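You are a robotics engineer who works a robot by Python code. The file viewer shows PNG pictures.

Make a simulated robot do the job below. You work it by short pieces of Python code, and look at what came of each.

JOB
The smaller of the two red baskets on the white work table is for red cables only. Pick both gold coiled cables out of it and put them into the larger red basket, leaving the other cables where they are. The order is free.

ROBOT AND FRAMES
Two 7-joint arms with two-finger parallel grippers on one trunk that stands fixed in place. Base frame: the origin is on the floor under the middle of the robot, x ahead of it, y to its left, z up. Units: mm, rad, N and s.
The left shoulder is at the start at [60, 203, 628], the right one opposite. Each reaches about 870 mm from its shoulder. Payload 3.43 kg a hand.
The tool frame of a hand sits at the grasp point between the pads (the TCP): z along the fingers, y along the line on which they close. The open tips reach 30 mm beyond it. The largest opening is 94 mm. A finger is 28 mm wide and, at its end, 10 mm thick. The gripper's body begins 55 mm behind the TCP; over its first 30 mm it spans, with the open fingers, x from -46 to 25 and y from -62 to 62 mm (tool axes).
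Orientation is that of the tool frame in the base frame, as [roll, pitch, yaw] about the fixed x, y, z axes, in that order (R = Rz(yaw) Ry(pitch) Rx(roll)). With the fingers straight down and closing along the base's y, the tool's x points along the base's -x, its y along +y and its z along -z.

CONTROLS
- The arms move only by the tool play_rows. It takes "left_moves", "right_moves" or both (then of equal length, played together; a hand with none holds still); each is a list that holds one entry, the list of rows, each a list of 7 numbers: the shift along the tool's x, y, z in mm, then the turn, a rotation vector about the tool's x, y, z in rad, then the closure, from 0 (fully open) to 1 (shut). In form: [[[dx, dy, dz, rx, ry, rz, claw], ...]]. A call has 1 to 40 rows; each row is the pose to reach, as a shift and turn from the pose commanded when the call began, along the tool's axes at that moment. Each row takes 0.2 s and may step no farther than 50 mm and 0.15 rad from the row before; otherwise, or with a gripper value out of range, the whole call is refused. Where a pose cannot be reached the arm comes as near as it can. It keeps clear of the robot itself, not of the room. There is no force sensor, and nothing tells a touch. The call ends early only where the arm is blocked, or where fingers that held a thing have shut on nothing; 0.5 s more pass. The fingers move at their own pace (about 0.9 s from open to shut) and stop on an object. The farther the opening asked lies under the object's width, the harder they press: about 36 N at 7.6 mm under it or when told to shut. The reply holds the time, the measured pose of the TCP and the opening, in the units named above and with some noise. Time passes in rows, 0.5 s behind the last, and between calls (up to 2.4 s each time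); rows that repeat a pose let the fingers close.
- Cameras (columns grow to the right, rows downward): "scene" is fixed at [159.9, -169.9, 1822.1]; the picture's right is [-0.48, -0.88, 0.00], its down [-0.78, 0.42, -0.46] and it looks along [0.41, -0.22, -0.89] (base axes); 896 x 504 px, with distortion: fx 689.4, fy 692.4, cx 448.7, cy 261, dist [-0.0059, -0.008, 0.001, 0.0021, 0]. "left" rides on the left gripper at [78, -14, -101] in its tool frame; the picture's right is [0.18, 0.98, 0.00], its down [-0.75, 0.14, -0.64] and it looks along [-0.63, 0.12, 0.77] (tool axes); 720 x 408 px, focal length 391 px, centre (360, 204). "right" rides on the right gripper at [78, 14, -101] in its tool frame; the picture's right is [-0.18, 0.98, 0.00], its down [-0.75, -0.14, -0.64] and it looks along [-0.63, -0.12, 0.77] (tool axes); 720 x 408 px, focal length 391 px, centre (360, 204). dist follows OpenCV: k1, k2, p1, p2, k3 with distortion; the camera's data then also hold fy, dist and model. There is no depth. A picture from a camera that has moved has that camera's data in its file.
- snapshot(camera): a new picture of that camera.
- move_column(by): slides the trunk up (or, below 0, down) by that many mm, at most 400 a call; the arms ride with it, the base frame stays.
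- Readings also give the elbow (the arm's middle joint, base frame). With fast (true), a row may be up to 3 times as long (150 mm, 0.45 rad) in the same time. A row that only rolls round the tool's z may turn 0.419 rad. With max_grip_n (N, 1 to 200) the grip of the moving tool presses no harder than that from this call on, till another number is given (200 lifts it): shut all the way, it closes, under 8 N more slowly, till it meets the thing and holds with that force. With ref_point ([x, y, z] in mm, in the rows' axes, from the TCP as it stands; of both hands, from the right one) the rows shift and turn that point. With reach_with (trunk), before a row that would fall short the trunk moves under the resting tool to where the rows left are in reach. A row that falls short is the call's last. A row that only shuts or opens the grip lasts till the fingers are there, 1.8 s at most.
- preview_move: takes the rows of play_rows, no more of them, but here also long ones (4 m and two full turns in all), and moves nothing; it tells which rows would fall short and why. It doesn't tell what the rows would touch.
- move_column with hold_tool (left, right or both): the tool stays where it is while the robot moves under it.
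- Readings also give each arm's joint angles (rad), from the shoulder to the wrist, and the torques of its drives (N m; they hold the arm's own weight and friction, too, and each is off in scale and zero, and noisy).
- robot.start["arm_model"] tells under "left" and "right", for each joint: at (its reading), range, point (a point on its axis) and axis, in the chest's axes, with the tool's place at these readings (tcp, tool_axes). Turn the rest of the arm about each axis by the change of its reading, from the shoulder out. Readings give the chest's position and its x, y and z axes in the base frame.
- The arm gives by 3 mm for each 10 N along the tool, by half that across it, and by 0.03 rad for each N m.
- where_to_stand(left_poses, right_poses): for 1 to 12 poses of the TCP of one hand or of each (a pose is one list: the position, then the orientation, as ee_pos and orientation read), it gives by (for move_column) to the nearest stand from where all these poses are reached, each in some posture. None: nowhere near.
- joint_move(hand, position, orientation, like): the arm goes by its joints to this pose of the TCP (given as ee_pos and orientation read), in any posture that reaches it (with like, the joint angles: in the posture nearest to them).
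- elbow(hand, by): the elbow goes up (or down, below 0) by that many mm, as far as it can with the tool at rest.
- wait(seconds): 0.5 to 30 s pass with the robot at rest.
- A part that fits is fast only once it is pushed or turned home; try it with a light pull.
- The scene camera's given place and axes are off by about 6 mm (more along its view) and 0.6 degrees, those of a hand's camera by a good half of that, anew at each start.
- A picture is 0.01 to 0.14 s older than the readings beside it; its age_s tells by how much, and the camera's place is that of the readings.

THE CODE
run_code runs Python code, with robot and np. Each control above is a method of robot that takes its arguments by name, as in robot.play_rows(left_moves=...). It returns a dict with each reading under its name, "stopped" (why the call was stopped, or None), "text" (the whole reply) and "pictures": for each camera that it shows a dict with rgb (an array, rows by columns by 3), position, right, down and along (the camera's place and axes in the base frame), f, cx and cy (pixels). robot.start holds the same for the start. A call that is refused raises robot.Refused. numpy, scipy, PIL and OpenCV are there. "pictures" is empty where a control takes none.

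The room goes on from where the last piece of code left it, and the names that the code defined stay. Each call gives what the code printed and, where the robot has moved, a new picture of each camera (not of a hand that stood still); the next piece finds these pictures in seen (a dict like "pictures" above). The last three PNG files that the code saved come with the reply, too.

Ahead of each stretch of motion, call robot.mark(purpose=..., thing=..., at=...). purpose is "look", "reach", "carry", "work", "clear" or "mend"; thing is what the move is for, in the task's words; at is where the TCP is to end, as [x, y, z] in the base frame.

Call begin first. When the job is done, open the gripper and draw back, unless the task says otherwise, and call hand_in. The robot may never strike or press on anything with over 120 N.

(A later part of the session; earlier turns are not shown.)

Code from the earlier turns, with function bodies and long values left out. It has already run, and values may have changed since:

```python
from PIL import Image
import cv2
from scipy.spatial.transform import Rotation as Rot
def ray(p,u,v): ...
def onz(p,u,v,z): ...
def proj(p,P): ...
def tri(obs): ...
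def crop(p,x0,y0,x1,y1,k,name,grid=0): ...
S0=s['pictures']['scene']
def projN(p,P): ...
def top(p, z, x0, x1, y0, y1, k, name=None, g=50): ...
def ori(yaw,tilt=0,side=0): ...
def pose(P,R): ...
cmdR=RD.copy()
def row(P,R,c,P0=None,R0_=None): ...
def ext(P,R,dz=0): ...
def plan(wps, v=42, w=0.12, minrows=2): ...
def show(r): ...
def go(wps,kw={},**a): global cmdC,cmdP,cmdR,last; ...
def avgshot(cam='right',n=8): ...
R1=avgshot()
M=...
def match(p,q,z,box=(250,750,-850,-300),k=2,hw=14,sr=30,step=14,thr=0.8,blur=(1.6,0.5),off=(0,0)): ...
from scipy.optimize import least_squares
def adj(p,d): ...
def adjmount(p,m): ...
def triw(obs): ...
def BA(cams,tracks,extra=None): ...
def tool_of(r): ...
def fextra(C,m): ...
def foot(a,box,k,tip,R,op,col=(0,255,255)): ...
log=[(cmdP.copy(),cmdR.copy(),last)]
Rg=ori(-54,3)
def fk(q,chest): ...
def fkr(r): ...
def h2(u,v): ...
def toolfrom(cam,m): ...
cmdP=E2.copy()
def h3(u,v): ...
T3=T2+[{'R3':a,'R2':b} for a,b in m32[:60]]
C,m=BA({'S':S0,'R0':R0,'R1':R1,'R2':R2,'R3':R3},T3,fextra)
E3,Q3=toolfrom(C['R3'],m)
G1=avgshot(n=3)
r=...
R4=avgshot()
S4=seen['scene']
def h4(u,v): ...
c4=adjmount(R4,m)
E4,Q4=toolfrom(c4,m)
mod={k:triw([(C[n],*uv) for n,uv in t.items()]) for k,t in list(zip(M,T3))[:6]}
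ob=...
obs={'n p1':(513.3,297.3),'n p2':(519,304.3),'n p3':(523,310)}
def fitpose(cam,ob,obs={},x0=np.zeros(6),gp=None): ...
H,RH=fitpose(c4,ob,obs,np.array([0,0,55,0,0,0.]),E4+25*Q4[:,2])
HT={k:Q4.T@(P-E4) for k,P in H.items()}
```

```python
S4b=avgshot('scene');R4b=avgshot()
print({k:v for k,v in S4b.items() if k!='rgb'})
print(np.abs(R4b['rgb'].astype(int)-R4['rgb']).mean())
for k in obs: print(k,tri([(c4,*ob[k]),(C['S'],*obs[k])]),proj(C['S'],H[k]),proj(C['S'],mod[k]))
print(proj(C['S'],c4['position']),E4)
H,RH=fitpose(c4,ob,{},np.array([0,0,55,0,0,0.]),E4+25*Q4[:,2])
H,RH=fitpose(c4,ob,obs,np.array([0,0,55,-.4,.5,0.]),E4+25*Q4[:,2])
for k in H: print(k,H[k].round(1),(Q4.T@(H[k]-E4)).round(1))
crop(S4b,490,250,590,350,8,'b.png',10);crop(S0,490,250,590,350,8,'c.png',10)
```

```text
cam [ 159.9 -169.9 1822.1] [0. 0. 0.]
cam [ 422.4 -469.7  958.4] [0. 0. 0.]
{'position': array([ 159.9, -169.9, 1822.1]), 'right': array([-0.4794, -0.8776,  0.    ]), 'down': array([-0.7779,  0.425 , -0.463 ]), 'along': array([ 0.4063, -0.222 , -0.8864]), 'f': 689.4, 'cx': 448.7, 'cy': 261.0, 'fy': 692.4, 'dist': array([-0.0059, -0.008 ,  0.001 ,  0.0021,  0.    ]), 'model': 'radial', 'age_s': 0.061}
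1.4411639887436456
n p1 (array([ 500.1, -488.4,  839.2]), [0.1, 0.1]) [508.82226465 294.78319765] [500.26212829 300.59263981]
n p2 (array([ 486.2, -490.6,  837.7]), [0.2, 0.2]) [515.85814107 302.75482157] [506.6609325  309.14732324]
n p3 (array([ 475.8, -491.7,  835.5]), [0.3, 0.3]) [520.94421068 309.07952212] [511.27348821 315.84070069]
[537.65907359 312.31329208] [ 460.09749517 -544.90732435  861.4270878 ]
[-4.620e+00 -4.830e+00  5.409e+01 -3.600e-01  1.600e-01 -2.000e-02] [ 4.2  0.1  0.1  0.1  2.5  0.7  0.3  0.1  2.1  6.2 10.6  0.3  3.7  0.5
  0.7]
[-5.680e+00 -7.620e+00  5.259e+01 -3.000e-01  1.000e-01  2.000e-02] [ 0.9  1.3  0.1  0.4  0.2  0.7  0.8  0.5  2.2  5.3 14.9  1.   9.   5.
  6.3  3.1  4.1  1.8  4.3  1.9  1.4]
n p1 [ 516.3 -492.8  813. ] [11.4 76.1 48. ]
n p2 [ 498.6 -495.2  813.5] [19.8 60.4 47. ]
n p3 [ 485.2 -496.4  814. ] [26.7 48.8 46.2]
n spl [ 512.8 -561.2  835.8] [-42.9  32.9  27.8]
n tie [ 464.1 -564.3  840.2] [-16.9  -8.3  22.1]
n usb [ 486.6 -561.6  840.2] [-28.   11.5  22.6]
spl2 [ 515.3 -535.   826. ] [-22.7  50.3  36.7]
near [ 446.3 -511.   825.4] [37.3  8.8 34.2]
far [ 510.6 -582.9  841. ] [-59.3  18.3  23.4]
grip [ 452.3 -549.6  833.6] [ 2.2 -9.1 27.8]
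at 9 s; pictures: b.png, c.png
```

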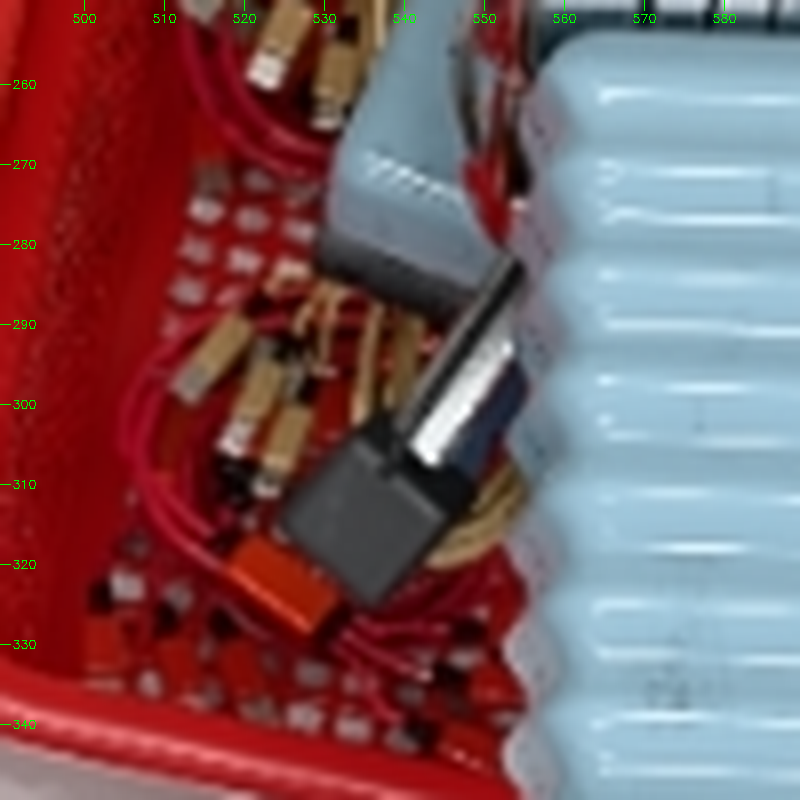

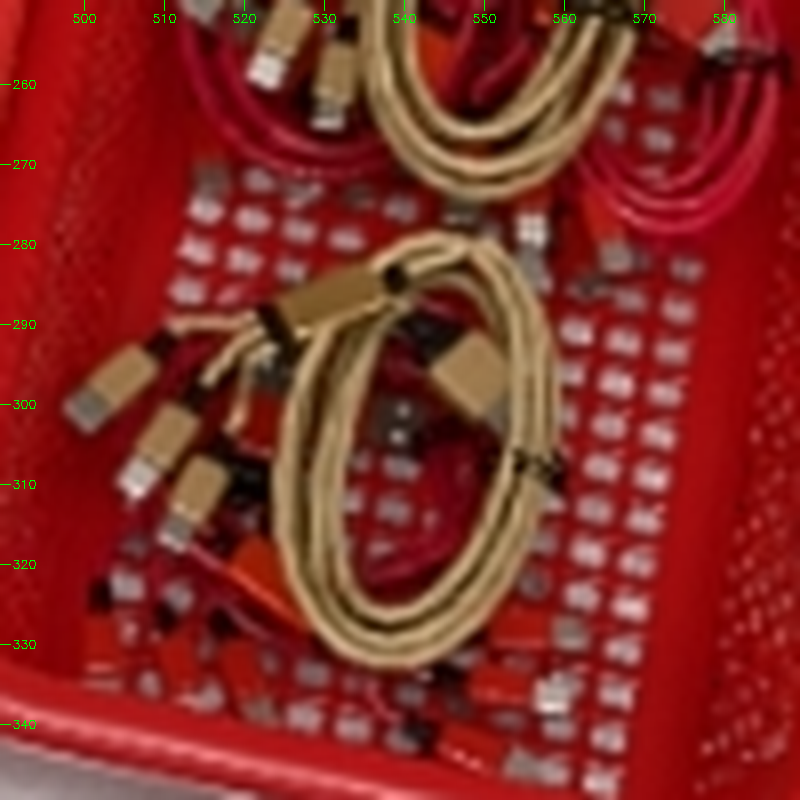

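```python
ob['near']=h4(445,218)
ks=['n p1','n p2','n p3','n spl','spl2','n tie','near']
src=np.array([Q3.T@(mod[k]-E3) for k in ks])[:,:2]
dst=np.array([Q4.T@(onz(c4,*ob[k],mod[k][2]+55)-E4) for k in ks])[:,:2]
Af=np.linalg.lstsq(np.c_[src,np.ones(len(ks))],dst,rcond=None)[0];print(Af.T.round(3),np.abs(np.c_[src,np.ones(len(ks))]@Af-dst).max())
U,sv,Vt=np.linalg.svd(Af[:2]);print(sv)
outl=np.array([(443,-520),(446,-508),(453,-501),(463,-499),(477,-502),(492,-511),(490,-484),(503,-482),(520,-480),(528,-481),(533,-497),(532,-508),(527,-528),(526,-552),(525,-566),(520,-576),(510,-580),(495,-578),(480,-571),(462,-561),(450,-543),(444,-528)],float)
ot=(np.c_[outl,np.full(len(outl),783)]-E3)@Q3
o_sq=np.c_[ot[:,:2],np.ones(len(ot))]@Af;o_un=ot[:,:2]@(U@Vt)+Af[2]
fing=np.array([(x,y) for x in(-14,0,14) for y in(-25,-12,25)],float)
nad=C['S']['position']
def at(pts,z): return nad[:2]+(np.array(pts,float)-nad[:2])*(nad[2]-z)/(nad[2]-765)
free=np.zeros((1000,800),'u1')
def poly(p,c): cv2.fillPoly(free,[np.array([(-y,x) for x,y in p]).round().astype('i4')],c)
poly(at([(615,-230),(815,-410),(690,-550),(490,-370)],748),1)
poly(at([(646,-347),(633,-332),(620,-321),(604,-335),(590,-312),(566,-287),(550,-297),(520,-335),(517,-370),(545,-402),(590,-400),(618,-378),(637,-363)],781),0)
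poly(at([(625,-393),(622,-376),(590,-370),(580,-404),(620,-401)],753),0)
for z in(755,785):
    poly(at([(770,-355),(735,-344),(716,-342),(703,-358),(700,-375),(691,-400),(668,-408),(655,-422),(648,-440),(630,-480),(640,-510),(700,-540),(840,-430)],z if z<760 else 772),0)
from scipy.ndimage import distance_transform_edt as edt,map_coordinates
D=edt(free)-edt(1-free)
allp=np.vstack([o_sq,o_un,fing]);best={}
for yaw in range(-60,41,10):
    Rm=ori(yaw)[:2,:2];pp=allp@Rm.T;b=(-99,)
    for x in range(600,700,2):
        for y in range(-440,-280,2):
            c=D[(x+pp[:,0]).round().astype(int),(-y-pp[:,1]).round().astype(int)].min()
            if c>b[0]:b=(c,x,y)
    print(yaw,b);best[yaw]=b
box=(450,900,-620,-170);a=top(C['S'],765,*box,2.6,g=50)
def drawp(a,pp,col): cv2.polylines(a,[np.array([[(box[3]-p[1])*2.6,(box[1]-p[0])*2.6] for p in pp]).round().astype('i4')],True,col,2)
yw=max(best,key=lambda y:best[y][0]);c,x,y=best[yw]
drawp(a,o_un@ori(yw)[:2,:2].T+[x,y],(255,255,0));drawp(a,o_sq@ori(yw)[:2,:2].T+[x,y],(255,180,0));foot(a,box,2.6,(x,y,760),ori(yw),26)
Image.fromarray(a).save('a.png')
```

```text
[[ 0.976  0.165 -0.056]
 [-0.049  0.774 -1.954]] 1.2676320826240626
[0.99800014 0.76516782]
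-60 (np.float64(-12.727922061357855), 638, -364)
-50 (np.float64(-12.529964086141668), 640, -354)
-40 (np.float64(-13.416407864998739), 642, -350)
-30 (np.float64(-12.041594578792296), 646, -350)
-20 (np.float64(-10.295630140987), 654, -352)
-10 (np.float64(-7.615773105863909), 662, -352)
0 (np.float64(-7.810249675906654), 666, -354)
10 (np.float64(-6.324555320336759), 672, -362)
20 (np.float64(-6.4031242374328485), 672, -360)
30 (np.float64(-9.899494936611665), 670, -352)
40 (np.float64(-11.313708498984761), 668, -344)
at 9 s; pictures: a.png
```

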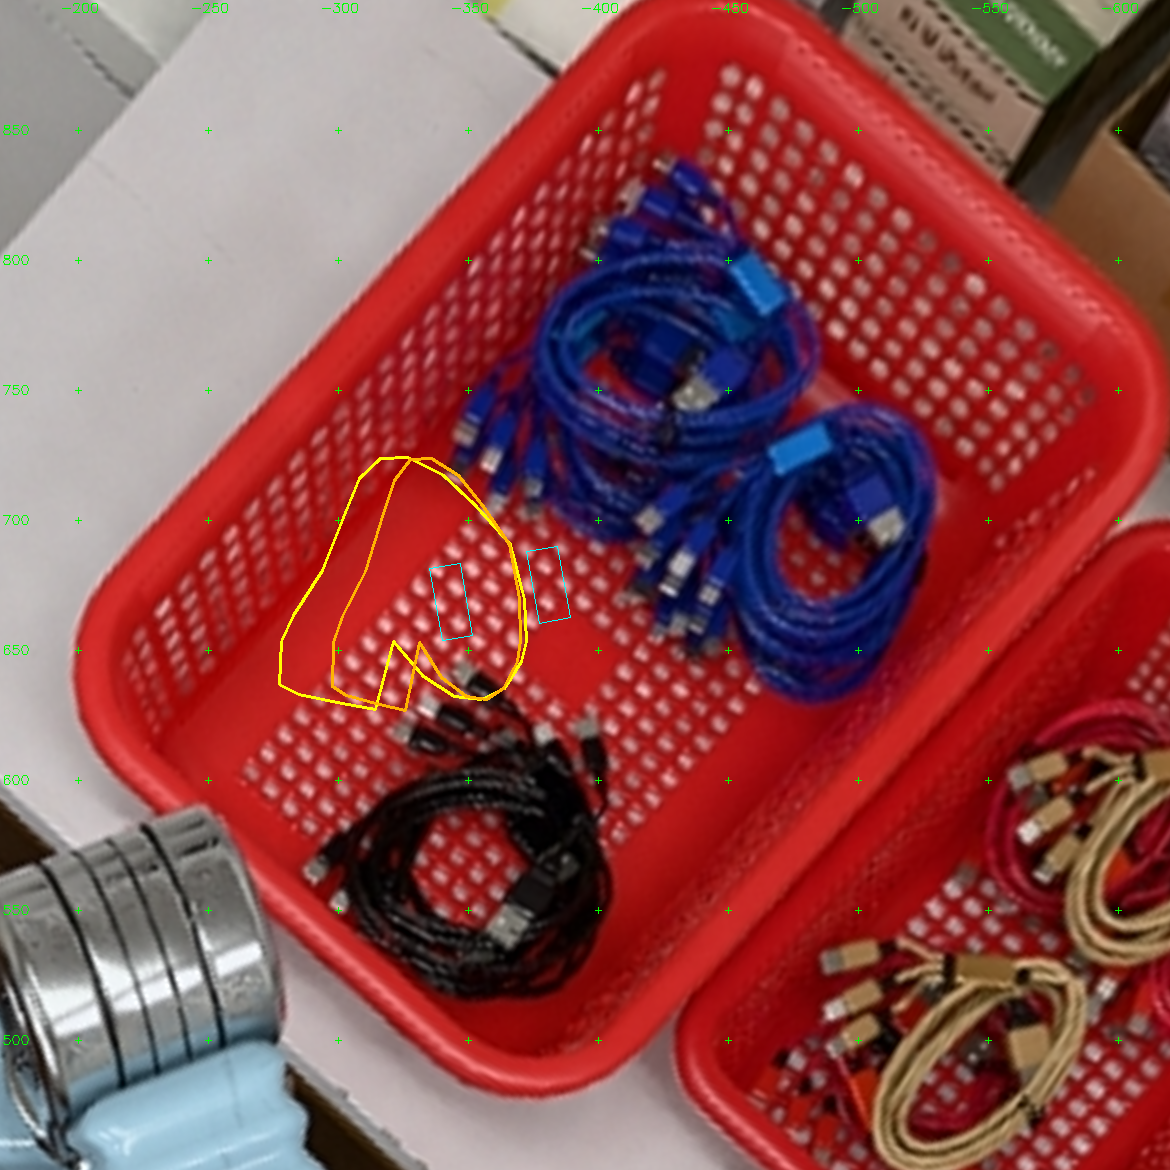

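```python
box=(450,900,-620,-170);a=top(C['S'],785,*box,2.6,g=50)
yw,x,y=-42,546,-363
drawp(a,o_un@ori(yw)[:2,:2].T+[x,y],(255,255,0));drawp(a,o_sq@ori(yw)[:2,:2].T+[x,y],(255,180,0));foot(a,box,2.6,(x,y,760),ori(yw),26)
Image.fromarray(a[450:]).save('a.png')
ims=[]
for z in (820,835,850):
    bx=(430,630,-520,-340)
    ims.append(np.vstack([top(C['S'],z,*bx,2.4),top(C['R1'],z,*bx,2.4)]))
Image.fromarray(np.hstack(ims)).save('b.png')
def tcp(tip,R): return np.array(tip,float)-30*R[:,2]
Ra,Rb,Rc=ori(-52,8),ori(-46,11),ori(-42,7)
W=[(tcp((470,-528,872),Ra),Ra,1),(tcp((520,-420,882),Rb),Rb,1),(tcp((543,-368,866),ori(-43,9)),ori(-43,9),1),(tcp((545,-363,828),Rc),Rc,1)]
print(robot.preview_move(right_moves=[plan(W,v=30)])['text'])
```

```text
every row is in reach
at 9 s; pictures: scene, a.png, b.png
```

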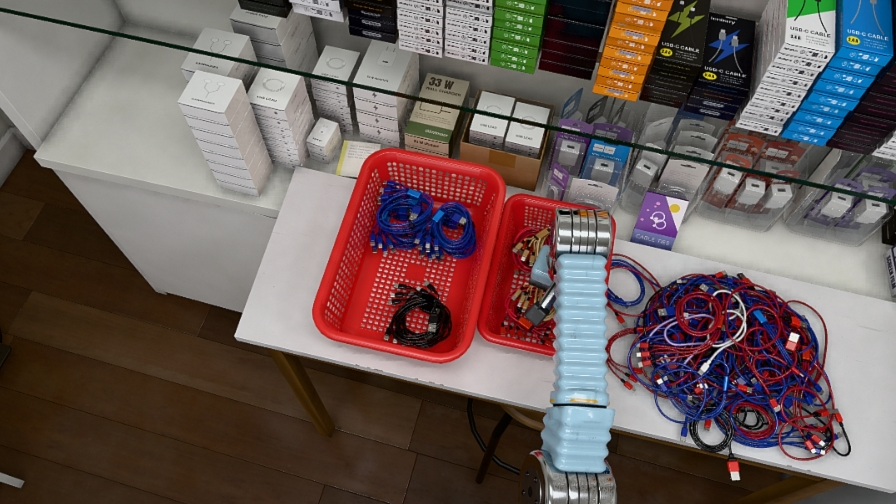

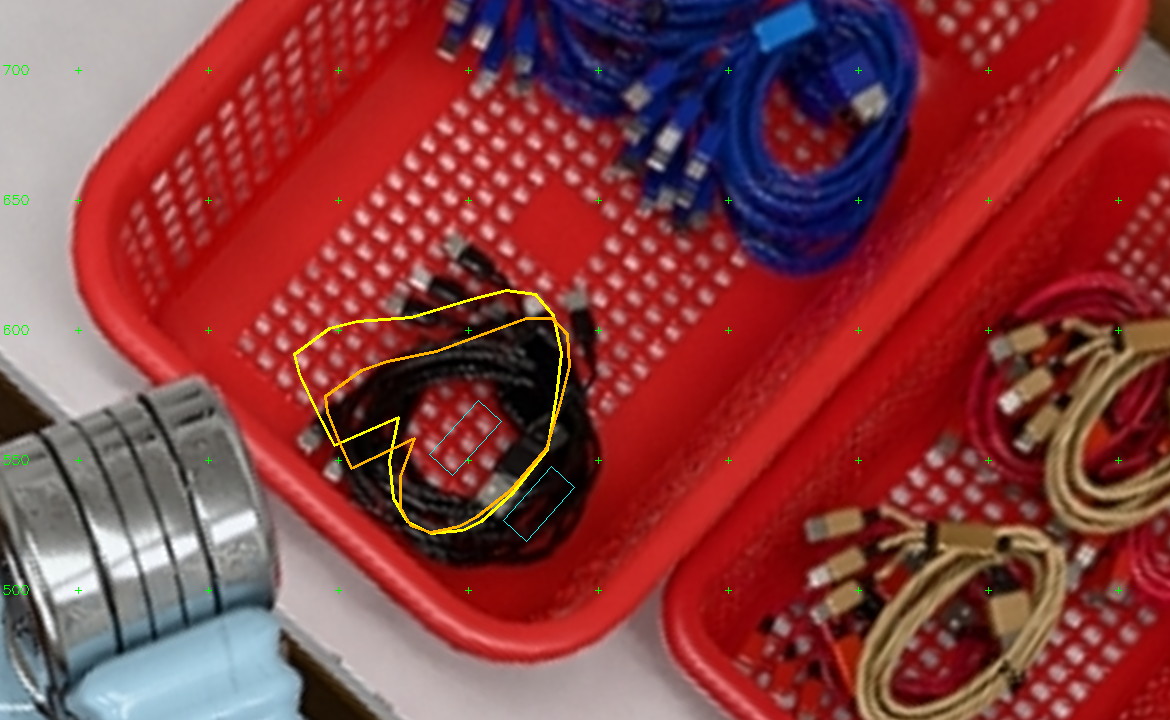

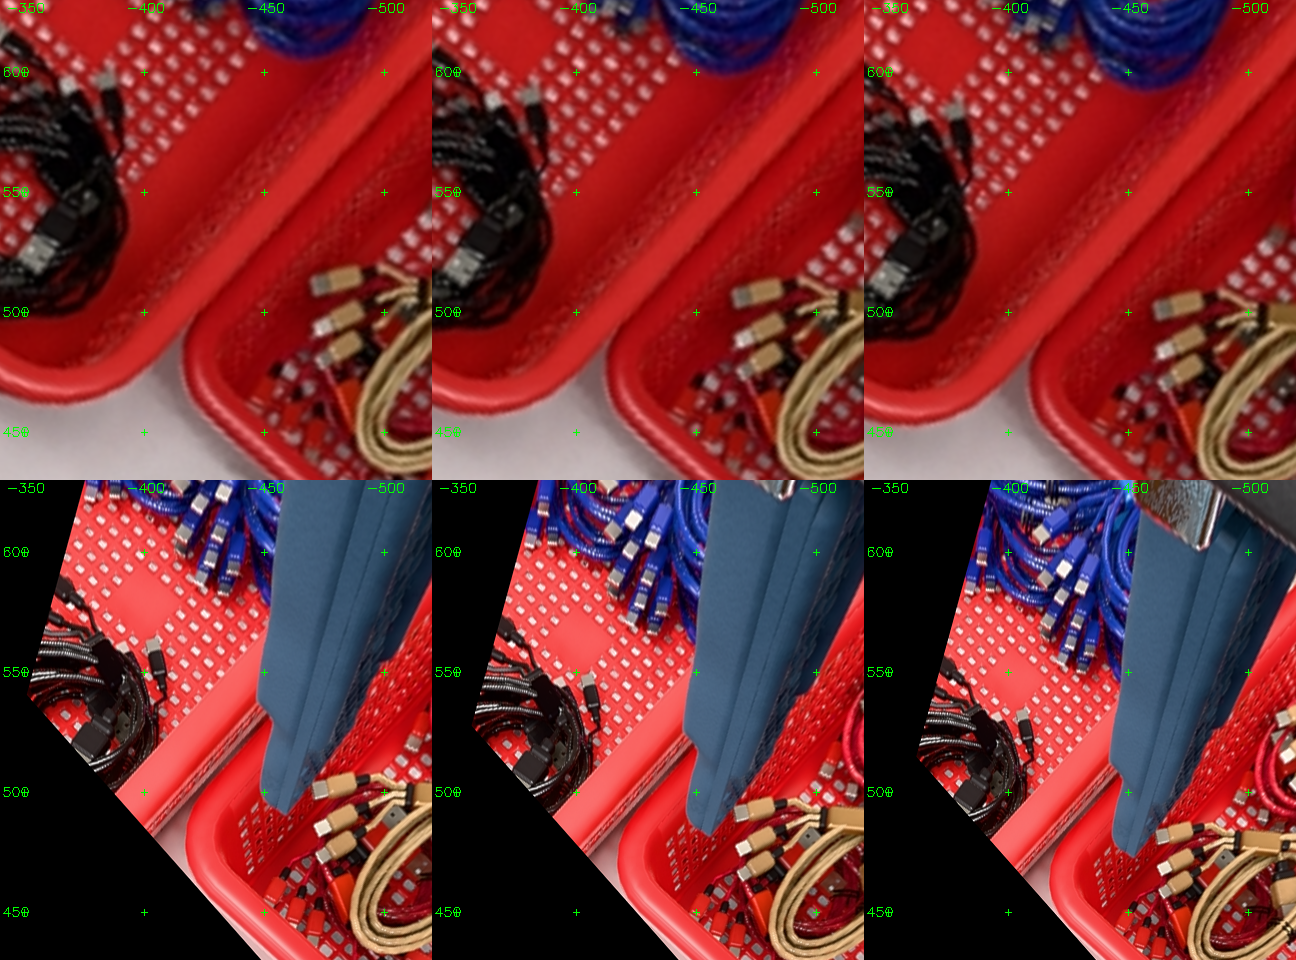

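```python
Rc=ori(-42,4)
robot.mark(purpose='carry',thing='first gold coiled cable, into the larger red basket',at=tcp((543,-368,790),Rc).tolist())
W=[(tcp((470,-530,866),Ra),Ra,1),(tcp((516,-428,874),ori(-46,9)),ori(-46,9),1),(tcp((540,-373,858),ori(-43,7)),ori(-43,7),1),(tcp((543,-368,818),Rc),Rc,1)]
r=go(W,v=30);log.append((cmdP.copy(),cmdR.copy(),last));print(cmdP)
R5=avgshot();crop(R5,200,0,660,300,3,'a.png',20)
```

```text
{'stopped': None, 't': 12.0, 'right_ee_pos': [541.6, -368.0, 849.2], 'right_orientation': [3.14, 0.072, 2.409], 'right_grip_width': 10.9, 'right_joint angles': [0.038, 0.384, -0.01, 1.018, -0.393, 1.651, 0.625], 'right_joint torques': [-4.67, -13.75, 2.53, -6.42, -0.02, 0.0, -0.04], 'right_elbow': [220.3, -313.3, 975.7], "right joints allow a turn about the tool's z of": [2.443, -3.84], 'chest position': [2.5, -0.7, 691.4]}
[ 541.44482512 -366.59971425  847.92692151]
cam [ 488.2 -302.5  944.5] [0. 0. 0.]
at 12 s; pictures: scene, right, a.png
```

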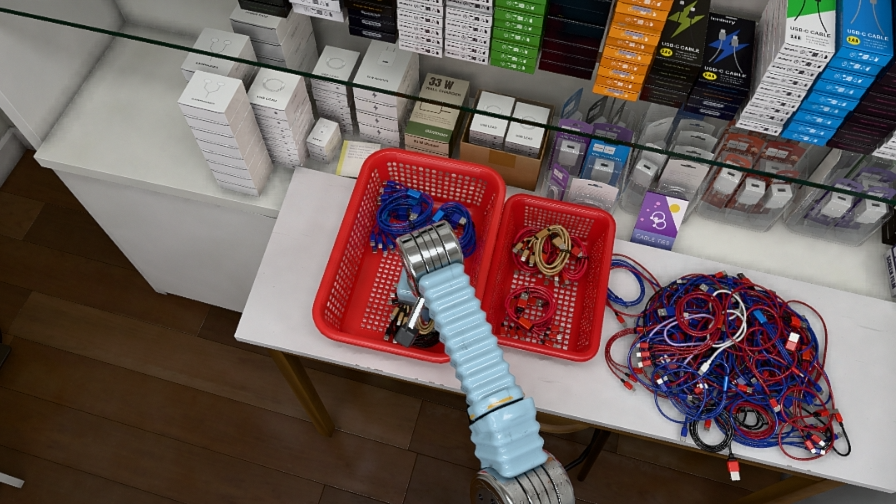

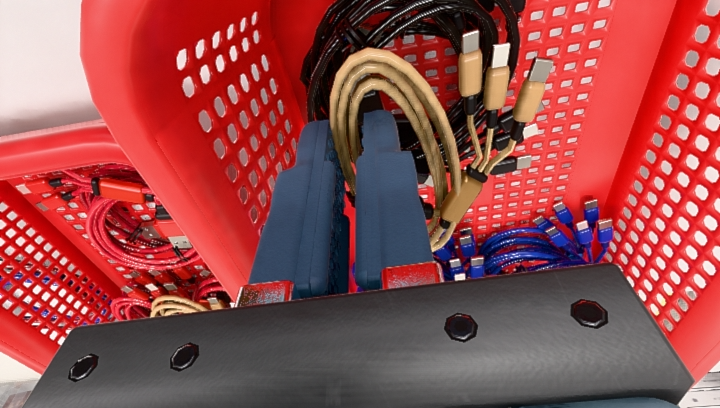

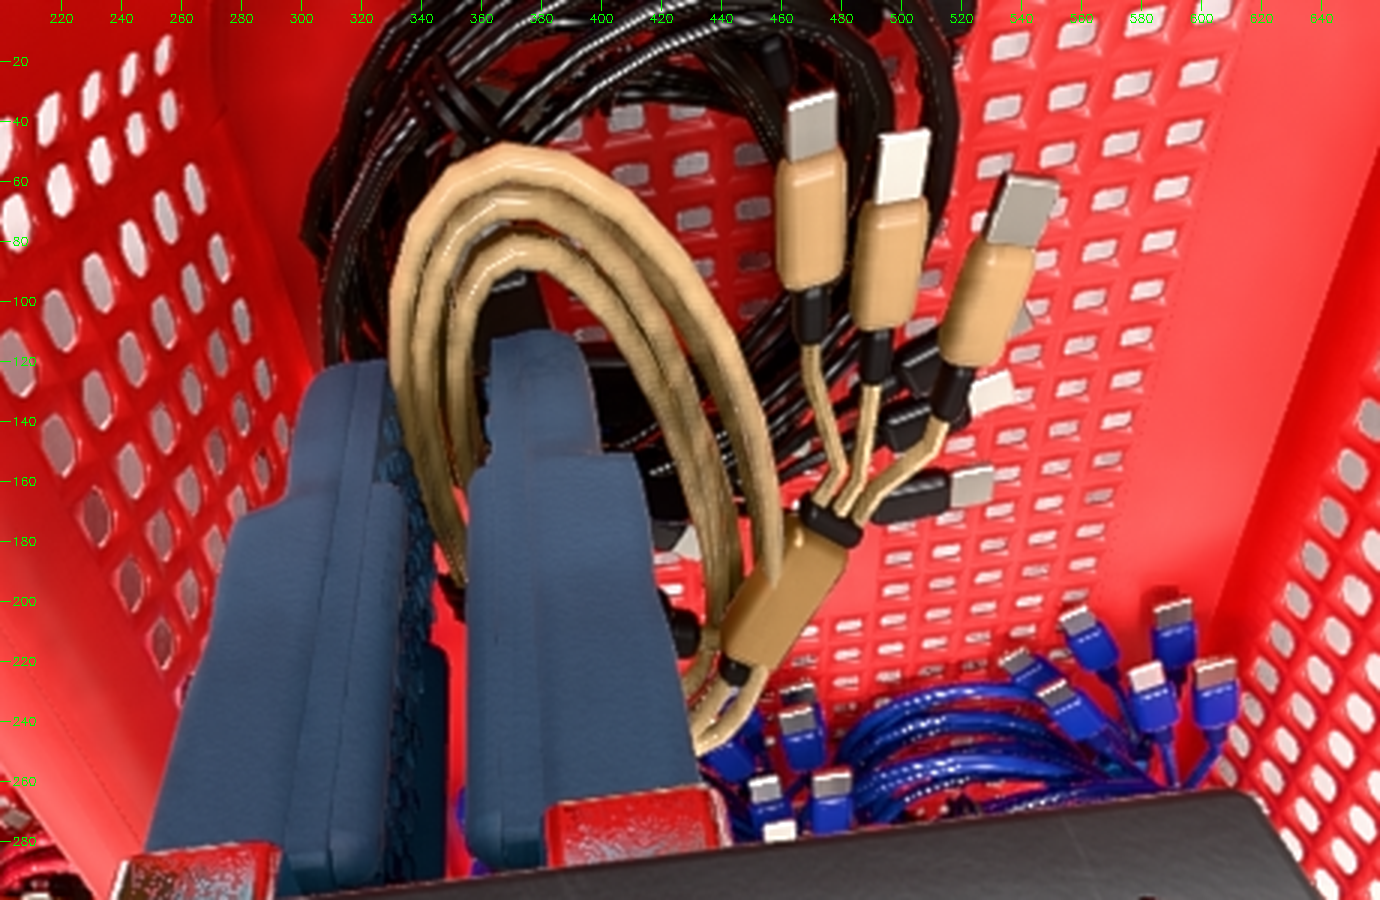

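```python
c5=adjmount(R5,m);E5,Q5=toolfrom(c5,m);print(E5)
def h5(u,v): return (200+u/3-.5,v/3-.5)
print(tri([(c5,*h5(912,494)),(C['R1'],718,83)]),tri([(c5,*h5(971,485)),(C['S'],*proj(C['S'],[641.5,-348,765]))]))
ims=[]
for z in (772,782,792):
    bx=(490,650,-430,-280)
    ims.append(np.vstack([top(c,z,*bx,2.6,g=20) for c in (C['S'],C['R1'],c5)]))
a=np.hstack(ims);Image.fromarray((255*(a/255.)**0.6).astype('u1')).save('a.png')
S5=avgshot('scene');crop(S5,492,218,602,348,9,'b.png',10)
```

```text
[ 542.6035286  -369.67059559  849.58236675]
(array([ 629.7, -353. ,  781.1]), [0.1, 0.1]) (array([ 632.2, -344.4,  785.8]), [0.1, 0.1])
cam [ 159.9 -169.9 1822.1] [0. 0. 0.]
at 12 s; pictures: a.png, b.png
```

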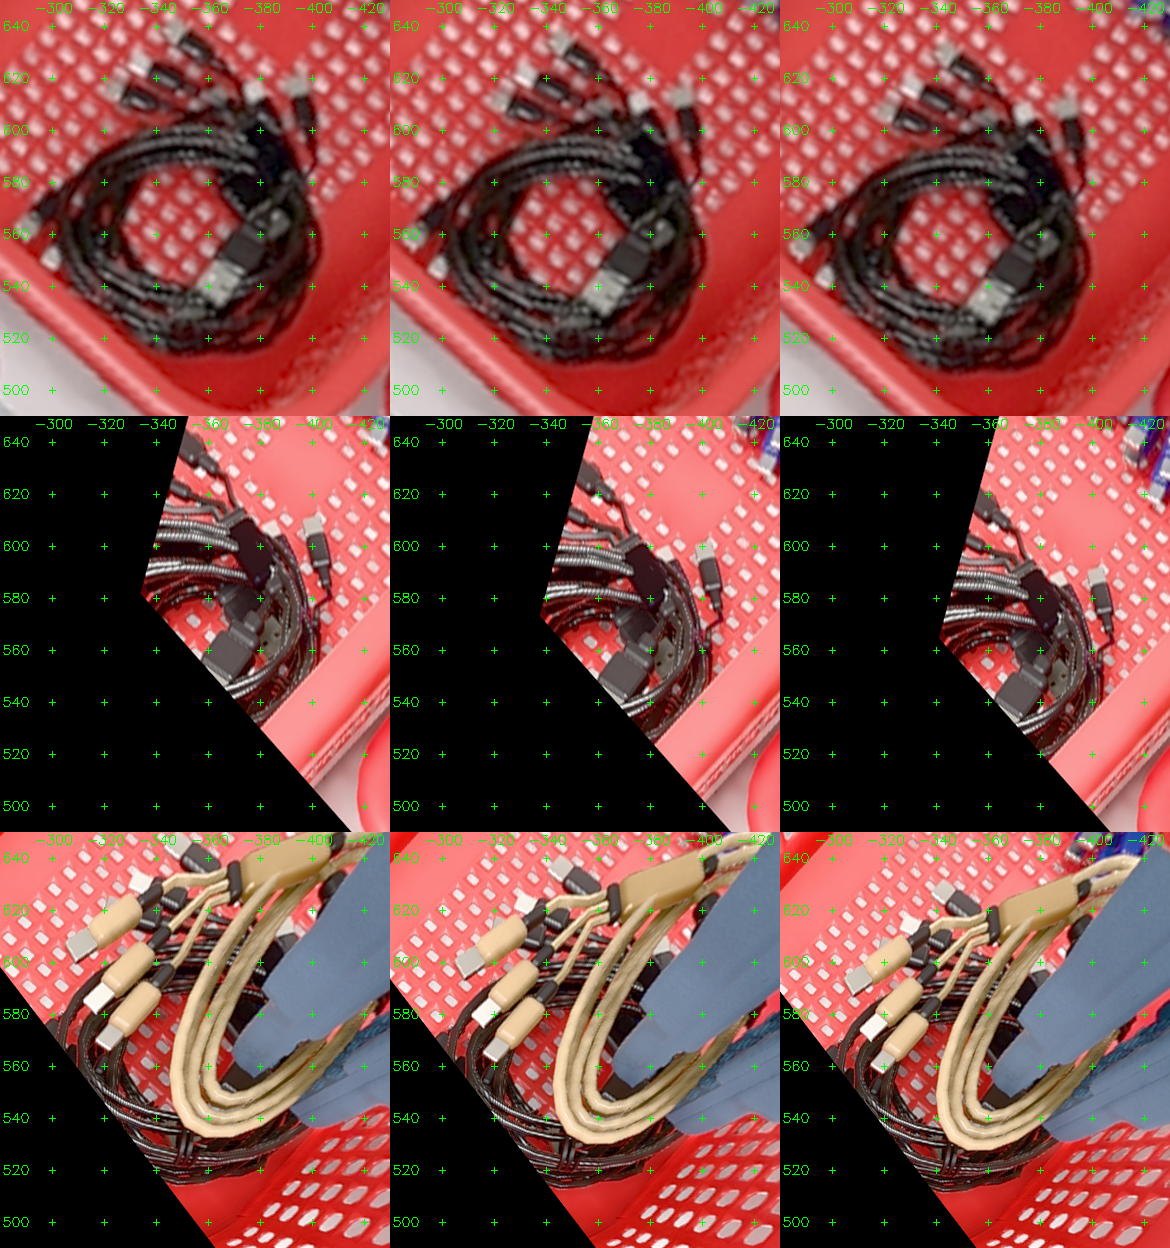

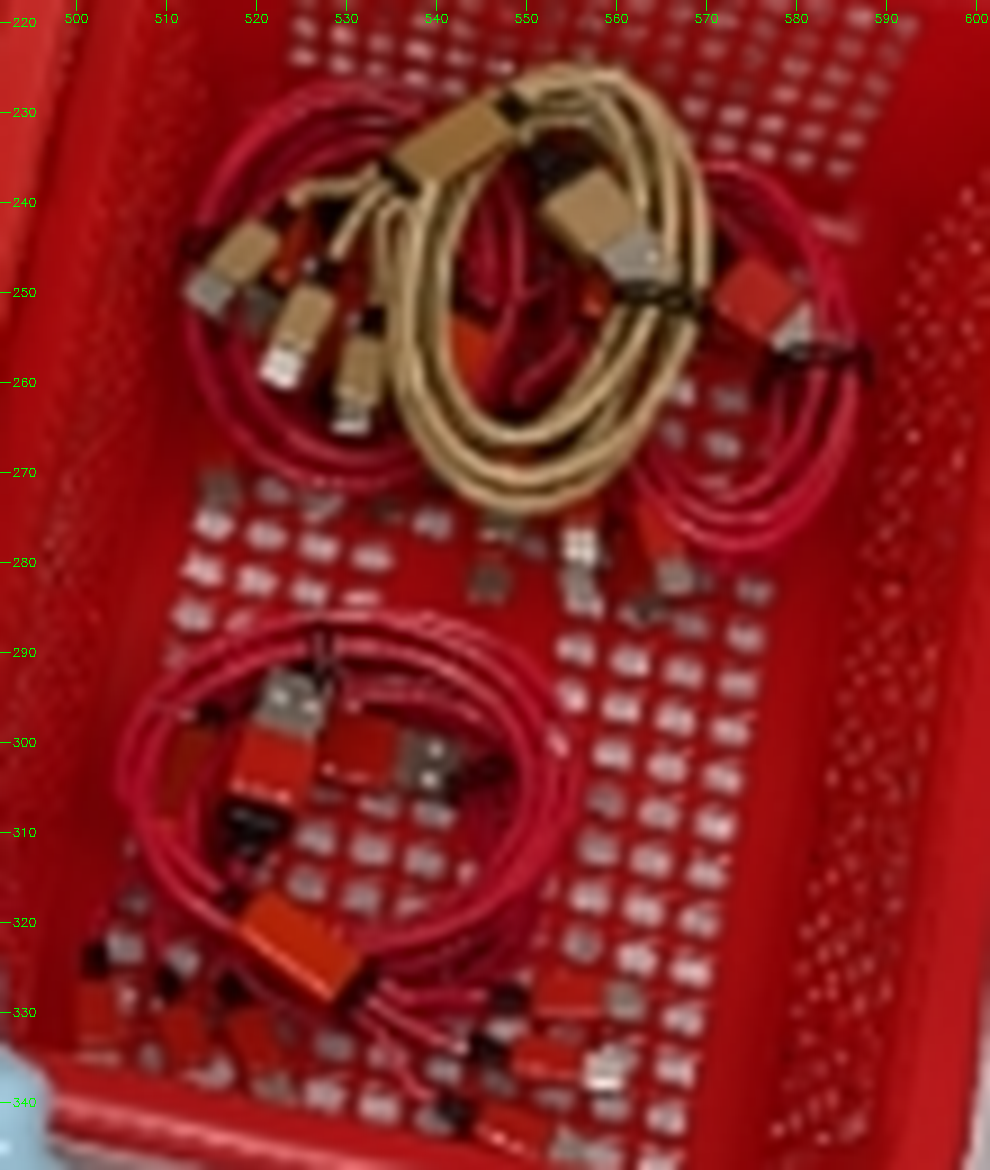

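```python
r=go([(cmdP+[0,0,-30],Rc,1)],v=12)
robot.mark(purpose='clear',thing='first gold coiled cable, now in the larger red basket',at=(cmdP+[-2,2,55]).tolist())
r=robot.play_rows(right_moves=[[[0,0,0,0,0,0,0.74]]]);cmdC=0.74;show(r)
R6=avgshot();crop(R6,200,0,660,300,3,'a.png',20)
bx=(490,620,-670,-540);ims=[]
for z in(783,770):
    ims.append(np.hstack([foot(top(c,z,*bx,4,g=20),bx,4,(538,-615,780),ori(-50,15),26) for c in(C['S'],C['R1'],c4)]))
Image.fromarray(np.vstack(ims)).save('b.png')
```

```text
{'stopped': None, 't': 13.2, 'right_ee_pos': [542.8, -367.9, 819.8], 'right_orientation': [3.14, 0.072, 2.409], 'right_grip_width': 10.9, 'right_joint angles': [0.056, 0.363, -0.016, 1.138, -0.387, 1.552, 0.642], 'right_joint torques': [-4.05, -13.06, 2.6, -6.53, 0.08, 0.06, -0.03], 'right_elbow': [215.9, -317.7, 978.5], "right joints allow a turn about the tool's z of": [2.443, -3.84], 'chest position': [2.5, -0.7, 691.4]}
{'stopped': None, 't': 13.7, 'right_ee_pos': [542.9, -367.8, 820.2], 'right_orientation': [3.141, 0.071, 2.408], 'right_grip_width': 24.9, 'right_joint angles': [0.056, 0.363, -0.016, 1.136, -0.387, 1.555, 0.642], 'right_joint torques': [-4.6, -13.95, 2.46, -6.16, -0.01, -0.1, 0.04], 'right_elbow': [215.9, -317.7, 978.5], "right joints allow a turn about the tool's z of": [2.443, -3.84], 'chest position': [2.5, -0.7, 691.4]}
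cam [ 489.5 -300.3  915.4] [0. 0. 0.]
at 14 s; pictures: scene, right, a.png, b.png
```

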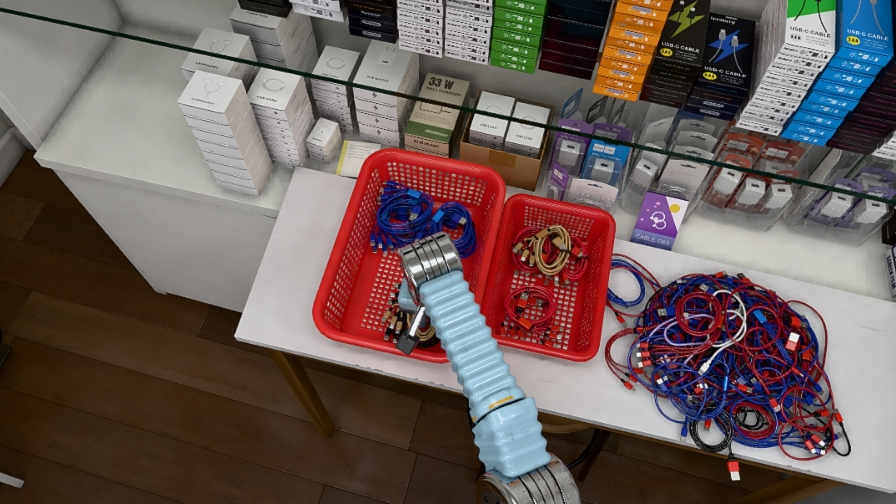

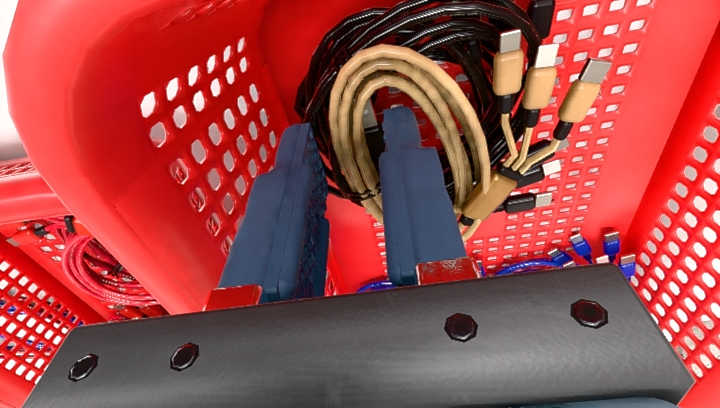

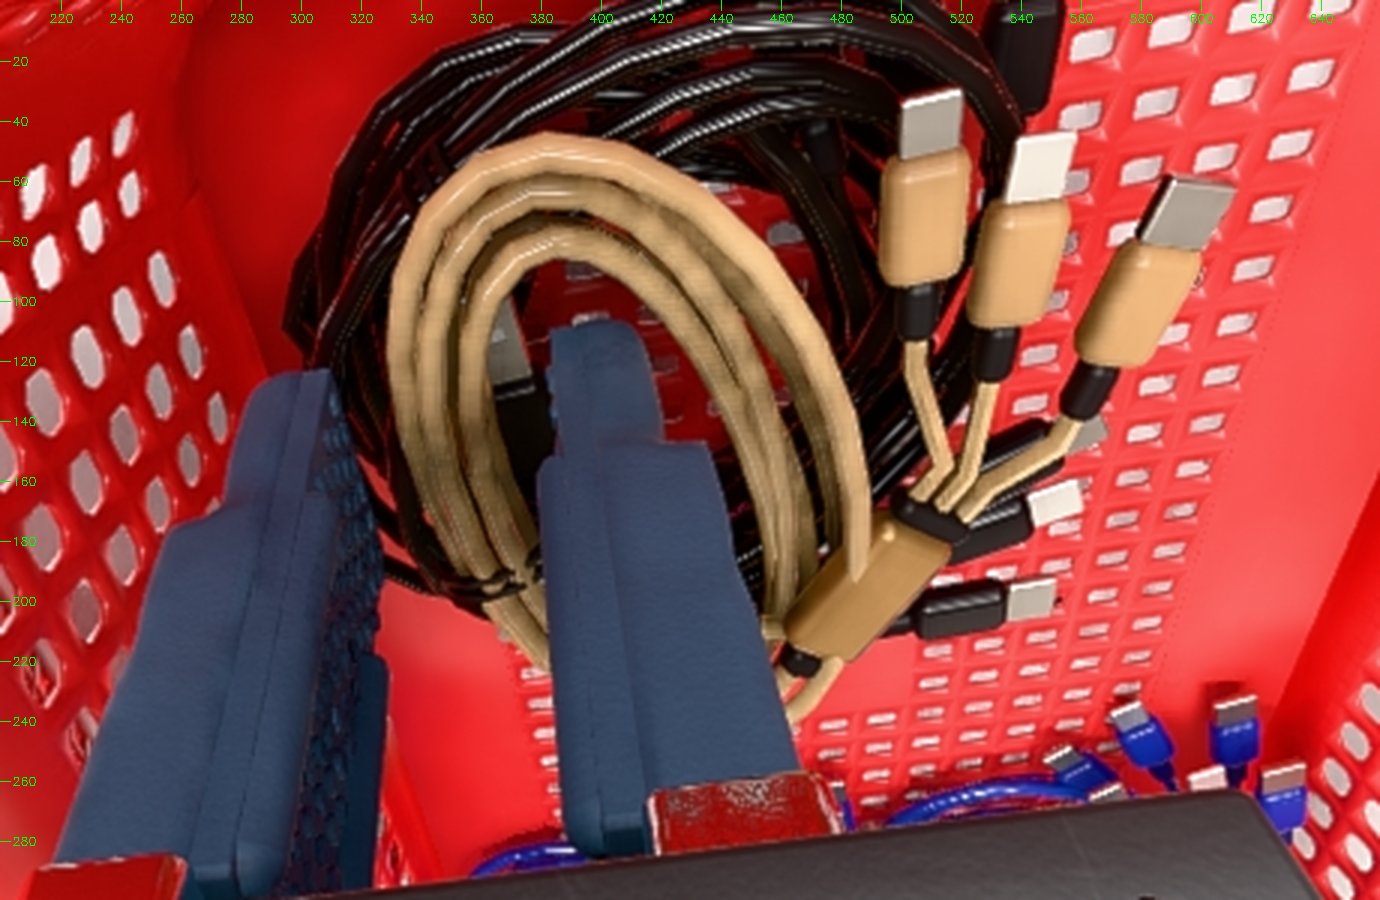

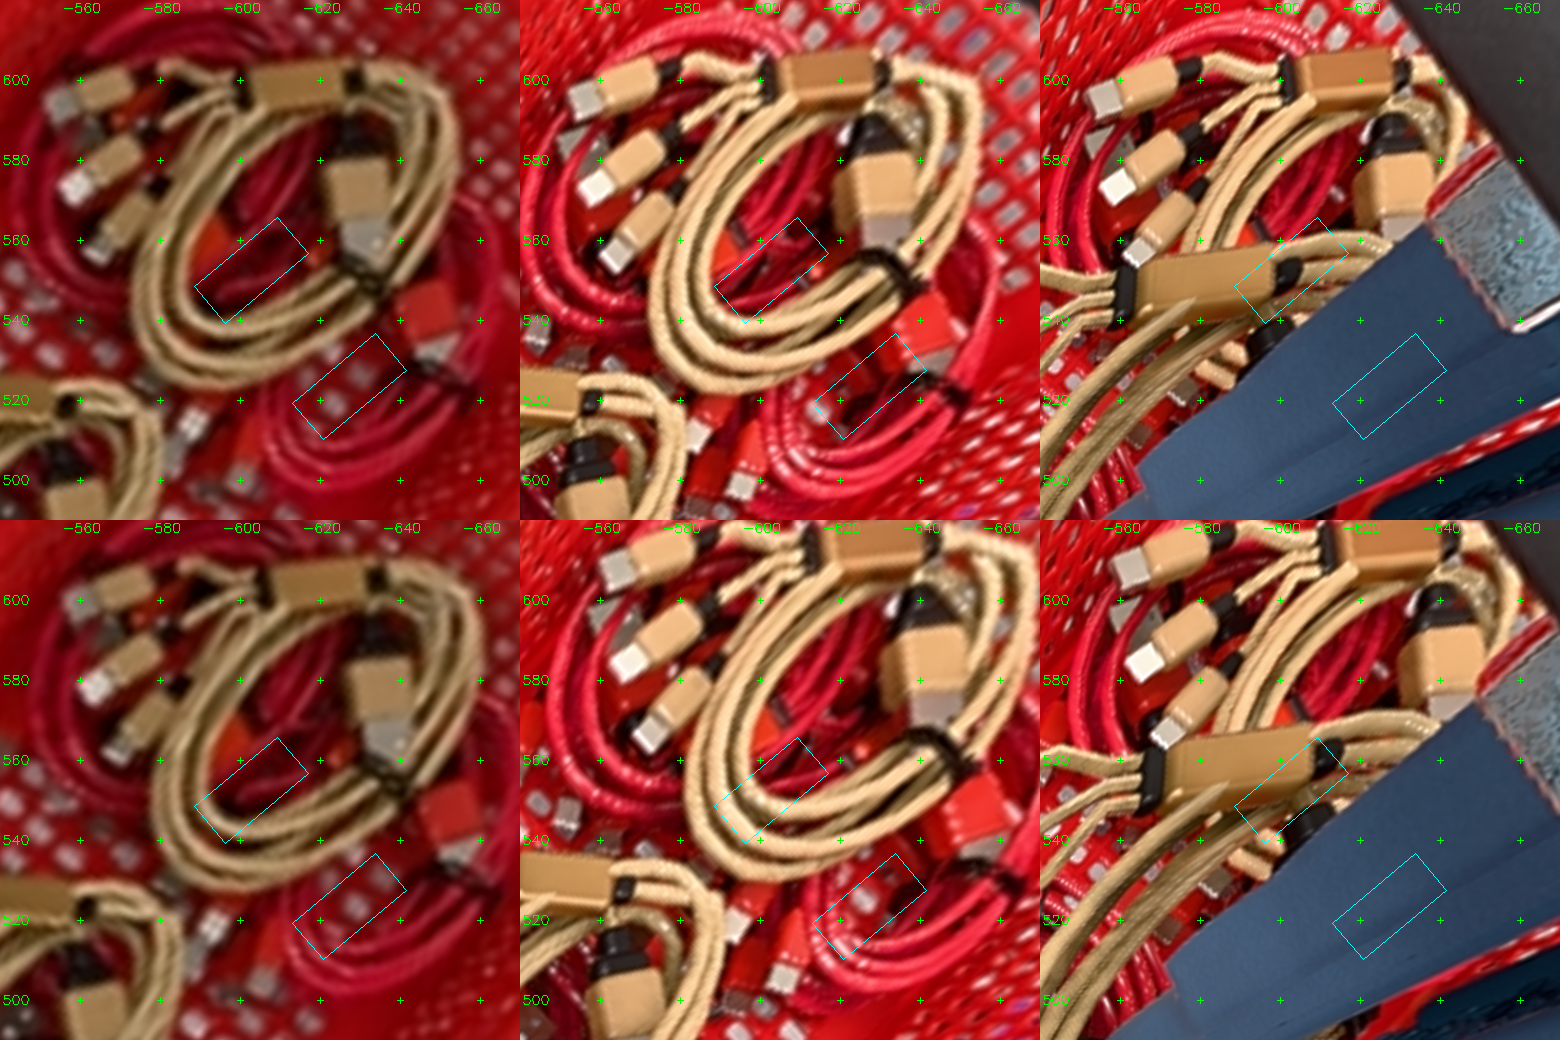

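```python
nn=np.array([0.743,-0.669,0])
F=onz(C['S'],158,293,0);print('cabinet foot',F.round(),F@nn)
for z in(900,1000,1100): print(z,onz(C['S'],570,131,z)@nn)
for z in(500,550,600,650): print(z,onz(C['S'],52,168,z).round())
Rg2=ori(-60,15);tip2=np.array([538.8,-612.5,777])
Rh=ori(-60,18)
W=[(tcp((541,-367,822),Rc),Rc,.74),(tcp((532,-385,860),ori(-44,7)),ori(-44,7),.73),(tcp((515,-470,868),ori(-52,13)),ori(-52,13),.71),(tcp((517,-562,848),ori(-58,18)),ori(-58,18),.70),(tcp((529,-596,815),Rh),Rh,.70)]
if F@nn>860:
    robot.mark(purpose='reach',thing='second gold coiled cable in the smaller red basket',at=tcp(tip2,Rg2).tolist())
    r=go(W,v=32);log.append((cmdP.copy(),cmdR.copy(),last));print(cmdP)
    R7=avgshot();crop(R7,240,0,600,300,4,'a.png',20)
```

```text
cabinet foot [1295.  142.    0.] 867.3102481306012
900 992.7875021563912
1000 911.5362534179598
1100 830.2850046795284
500 [1414.  172.  500.]
550 [1367.  159.  550.]
600 [1320.  146.  600.]
650 [1273.  133.  650.]
{'stopped': None, 't': 16.5, 'right_ee_pos': [525.5, -589.5, 845.2], 'right_orientation': [3.141, 0.312, 2.097], 'right_grip_width': 28.1, 'right_joint angles': [0.347, 0.494, -0.157, 0.679, -0.384, 1.522, 0.475], 'right_joint torques': [-5.2, -16.91, 1.09, -6.1, -0.21, -0.45, 0.03], 'right_elbow': [240.7, -368.8, 935.5], "right joints allow a turn about the tool's z of": [2.618, -3.491], 'chest position': [2.4, -1.0, 691.4]}
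[ 524.36474508 -587.97150298  843.53169549]
cam [ 485.9 -492.1  917.9] [0. 0. 0.]
at 16 s; pictures: scene, right, a.png
```

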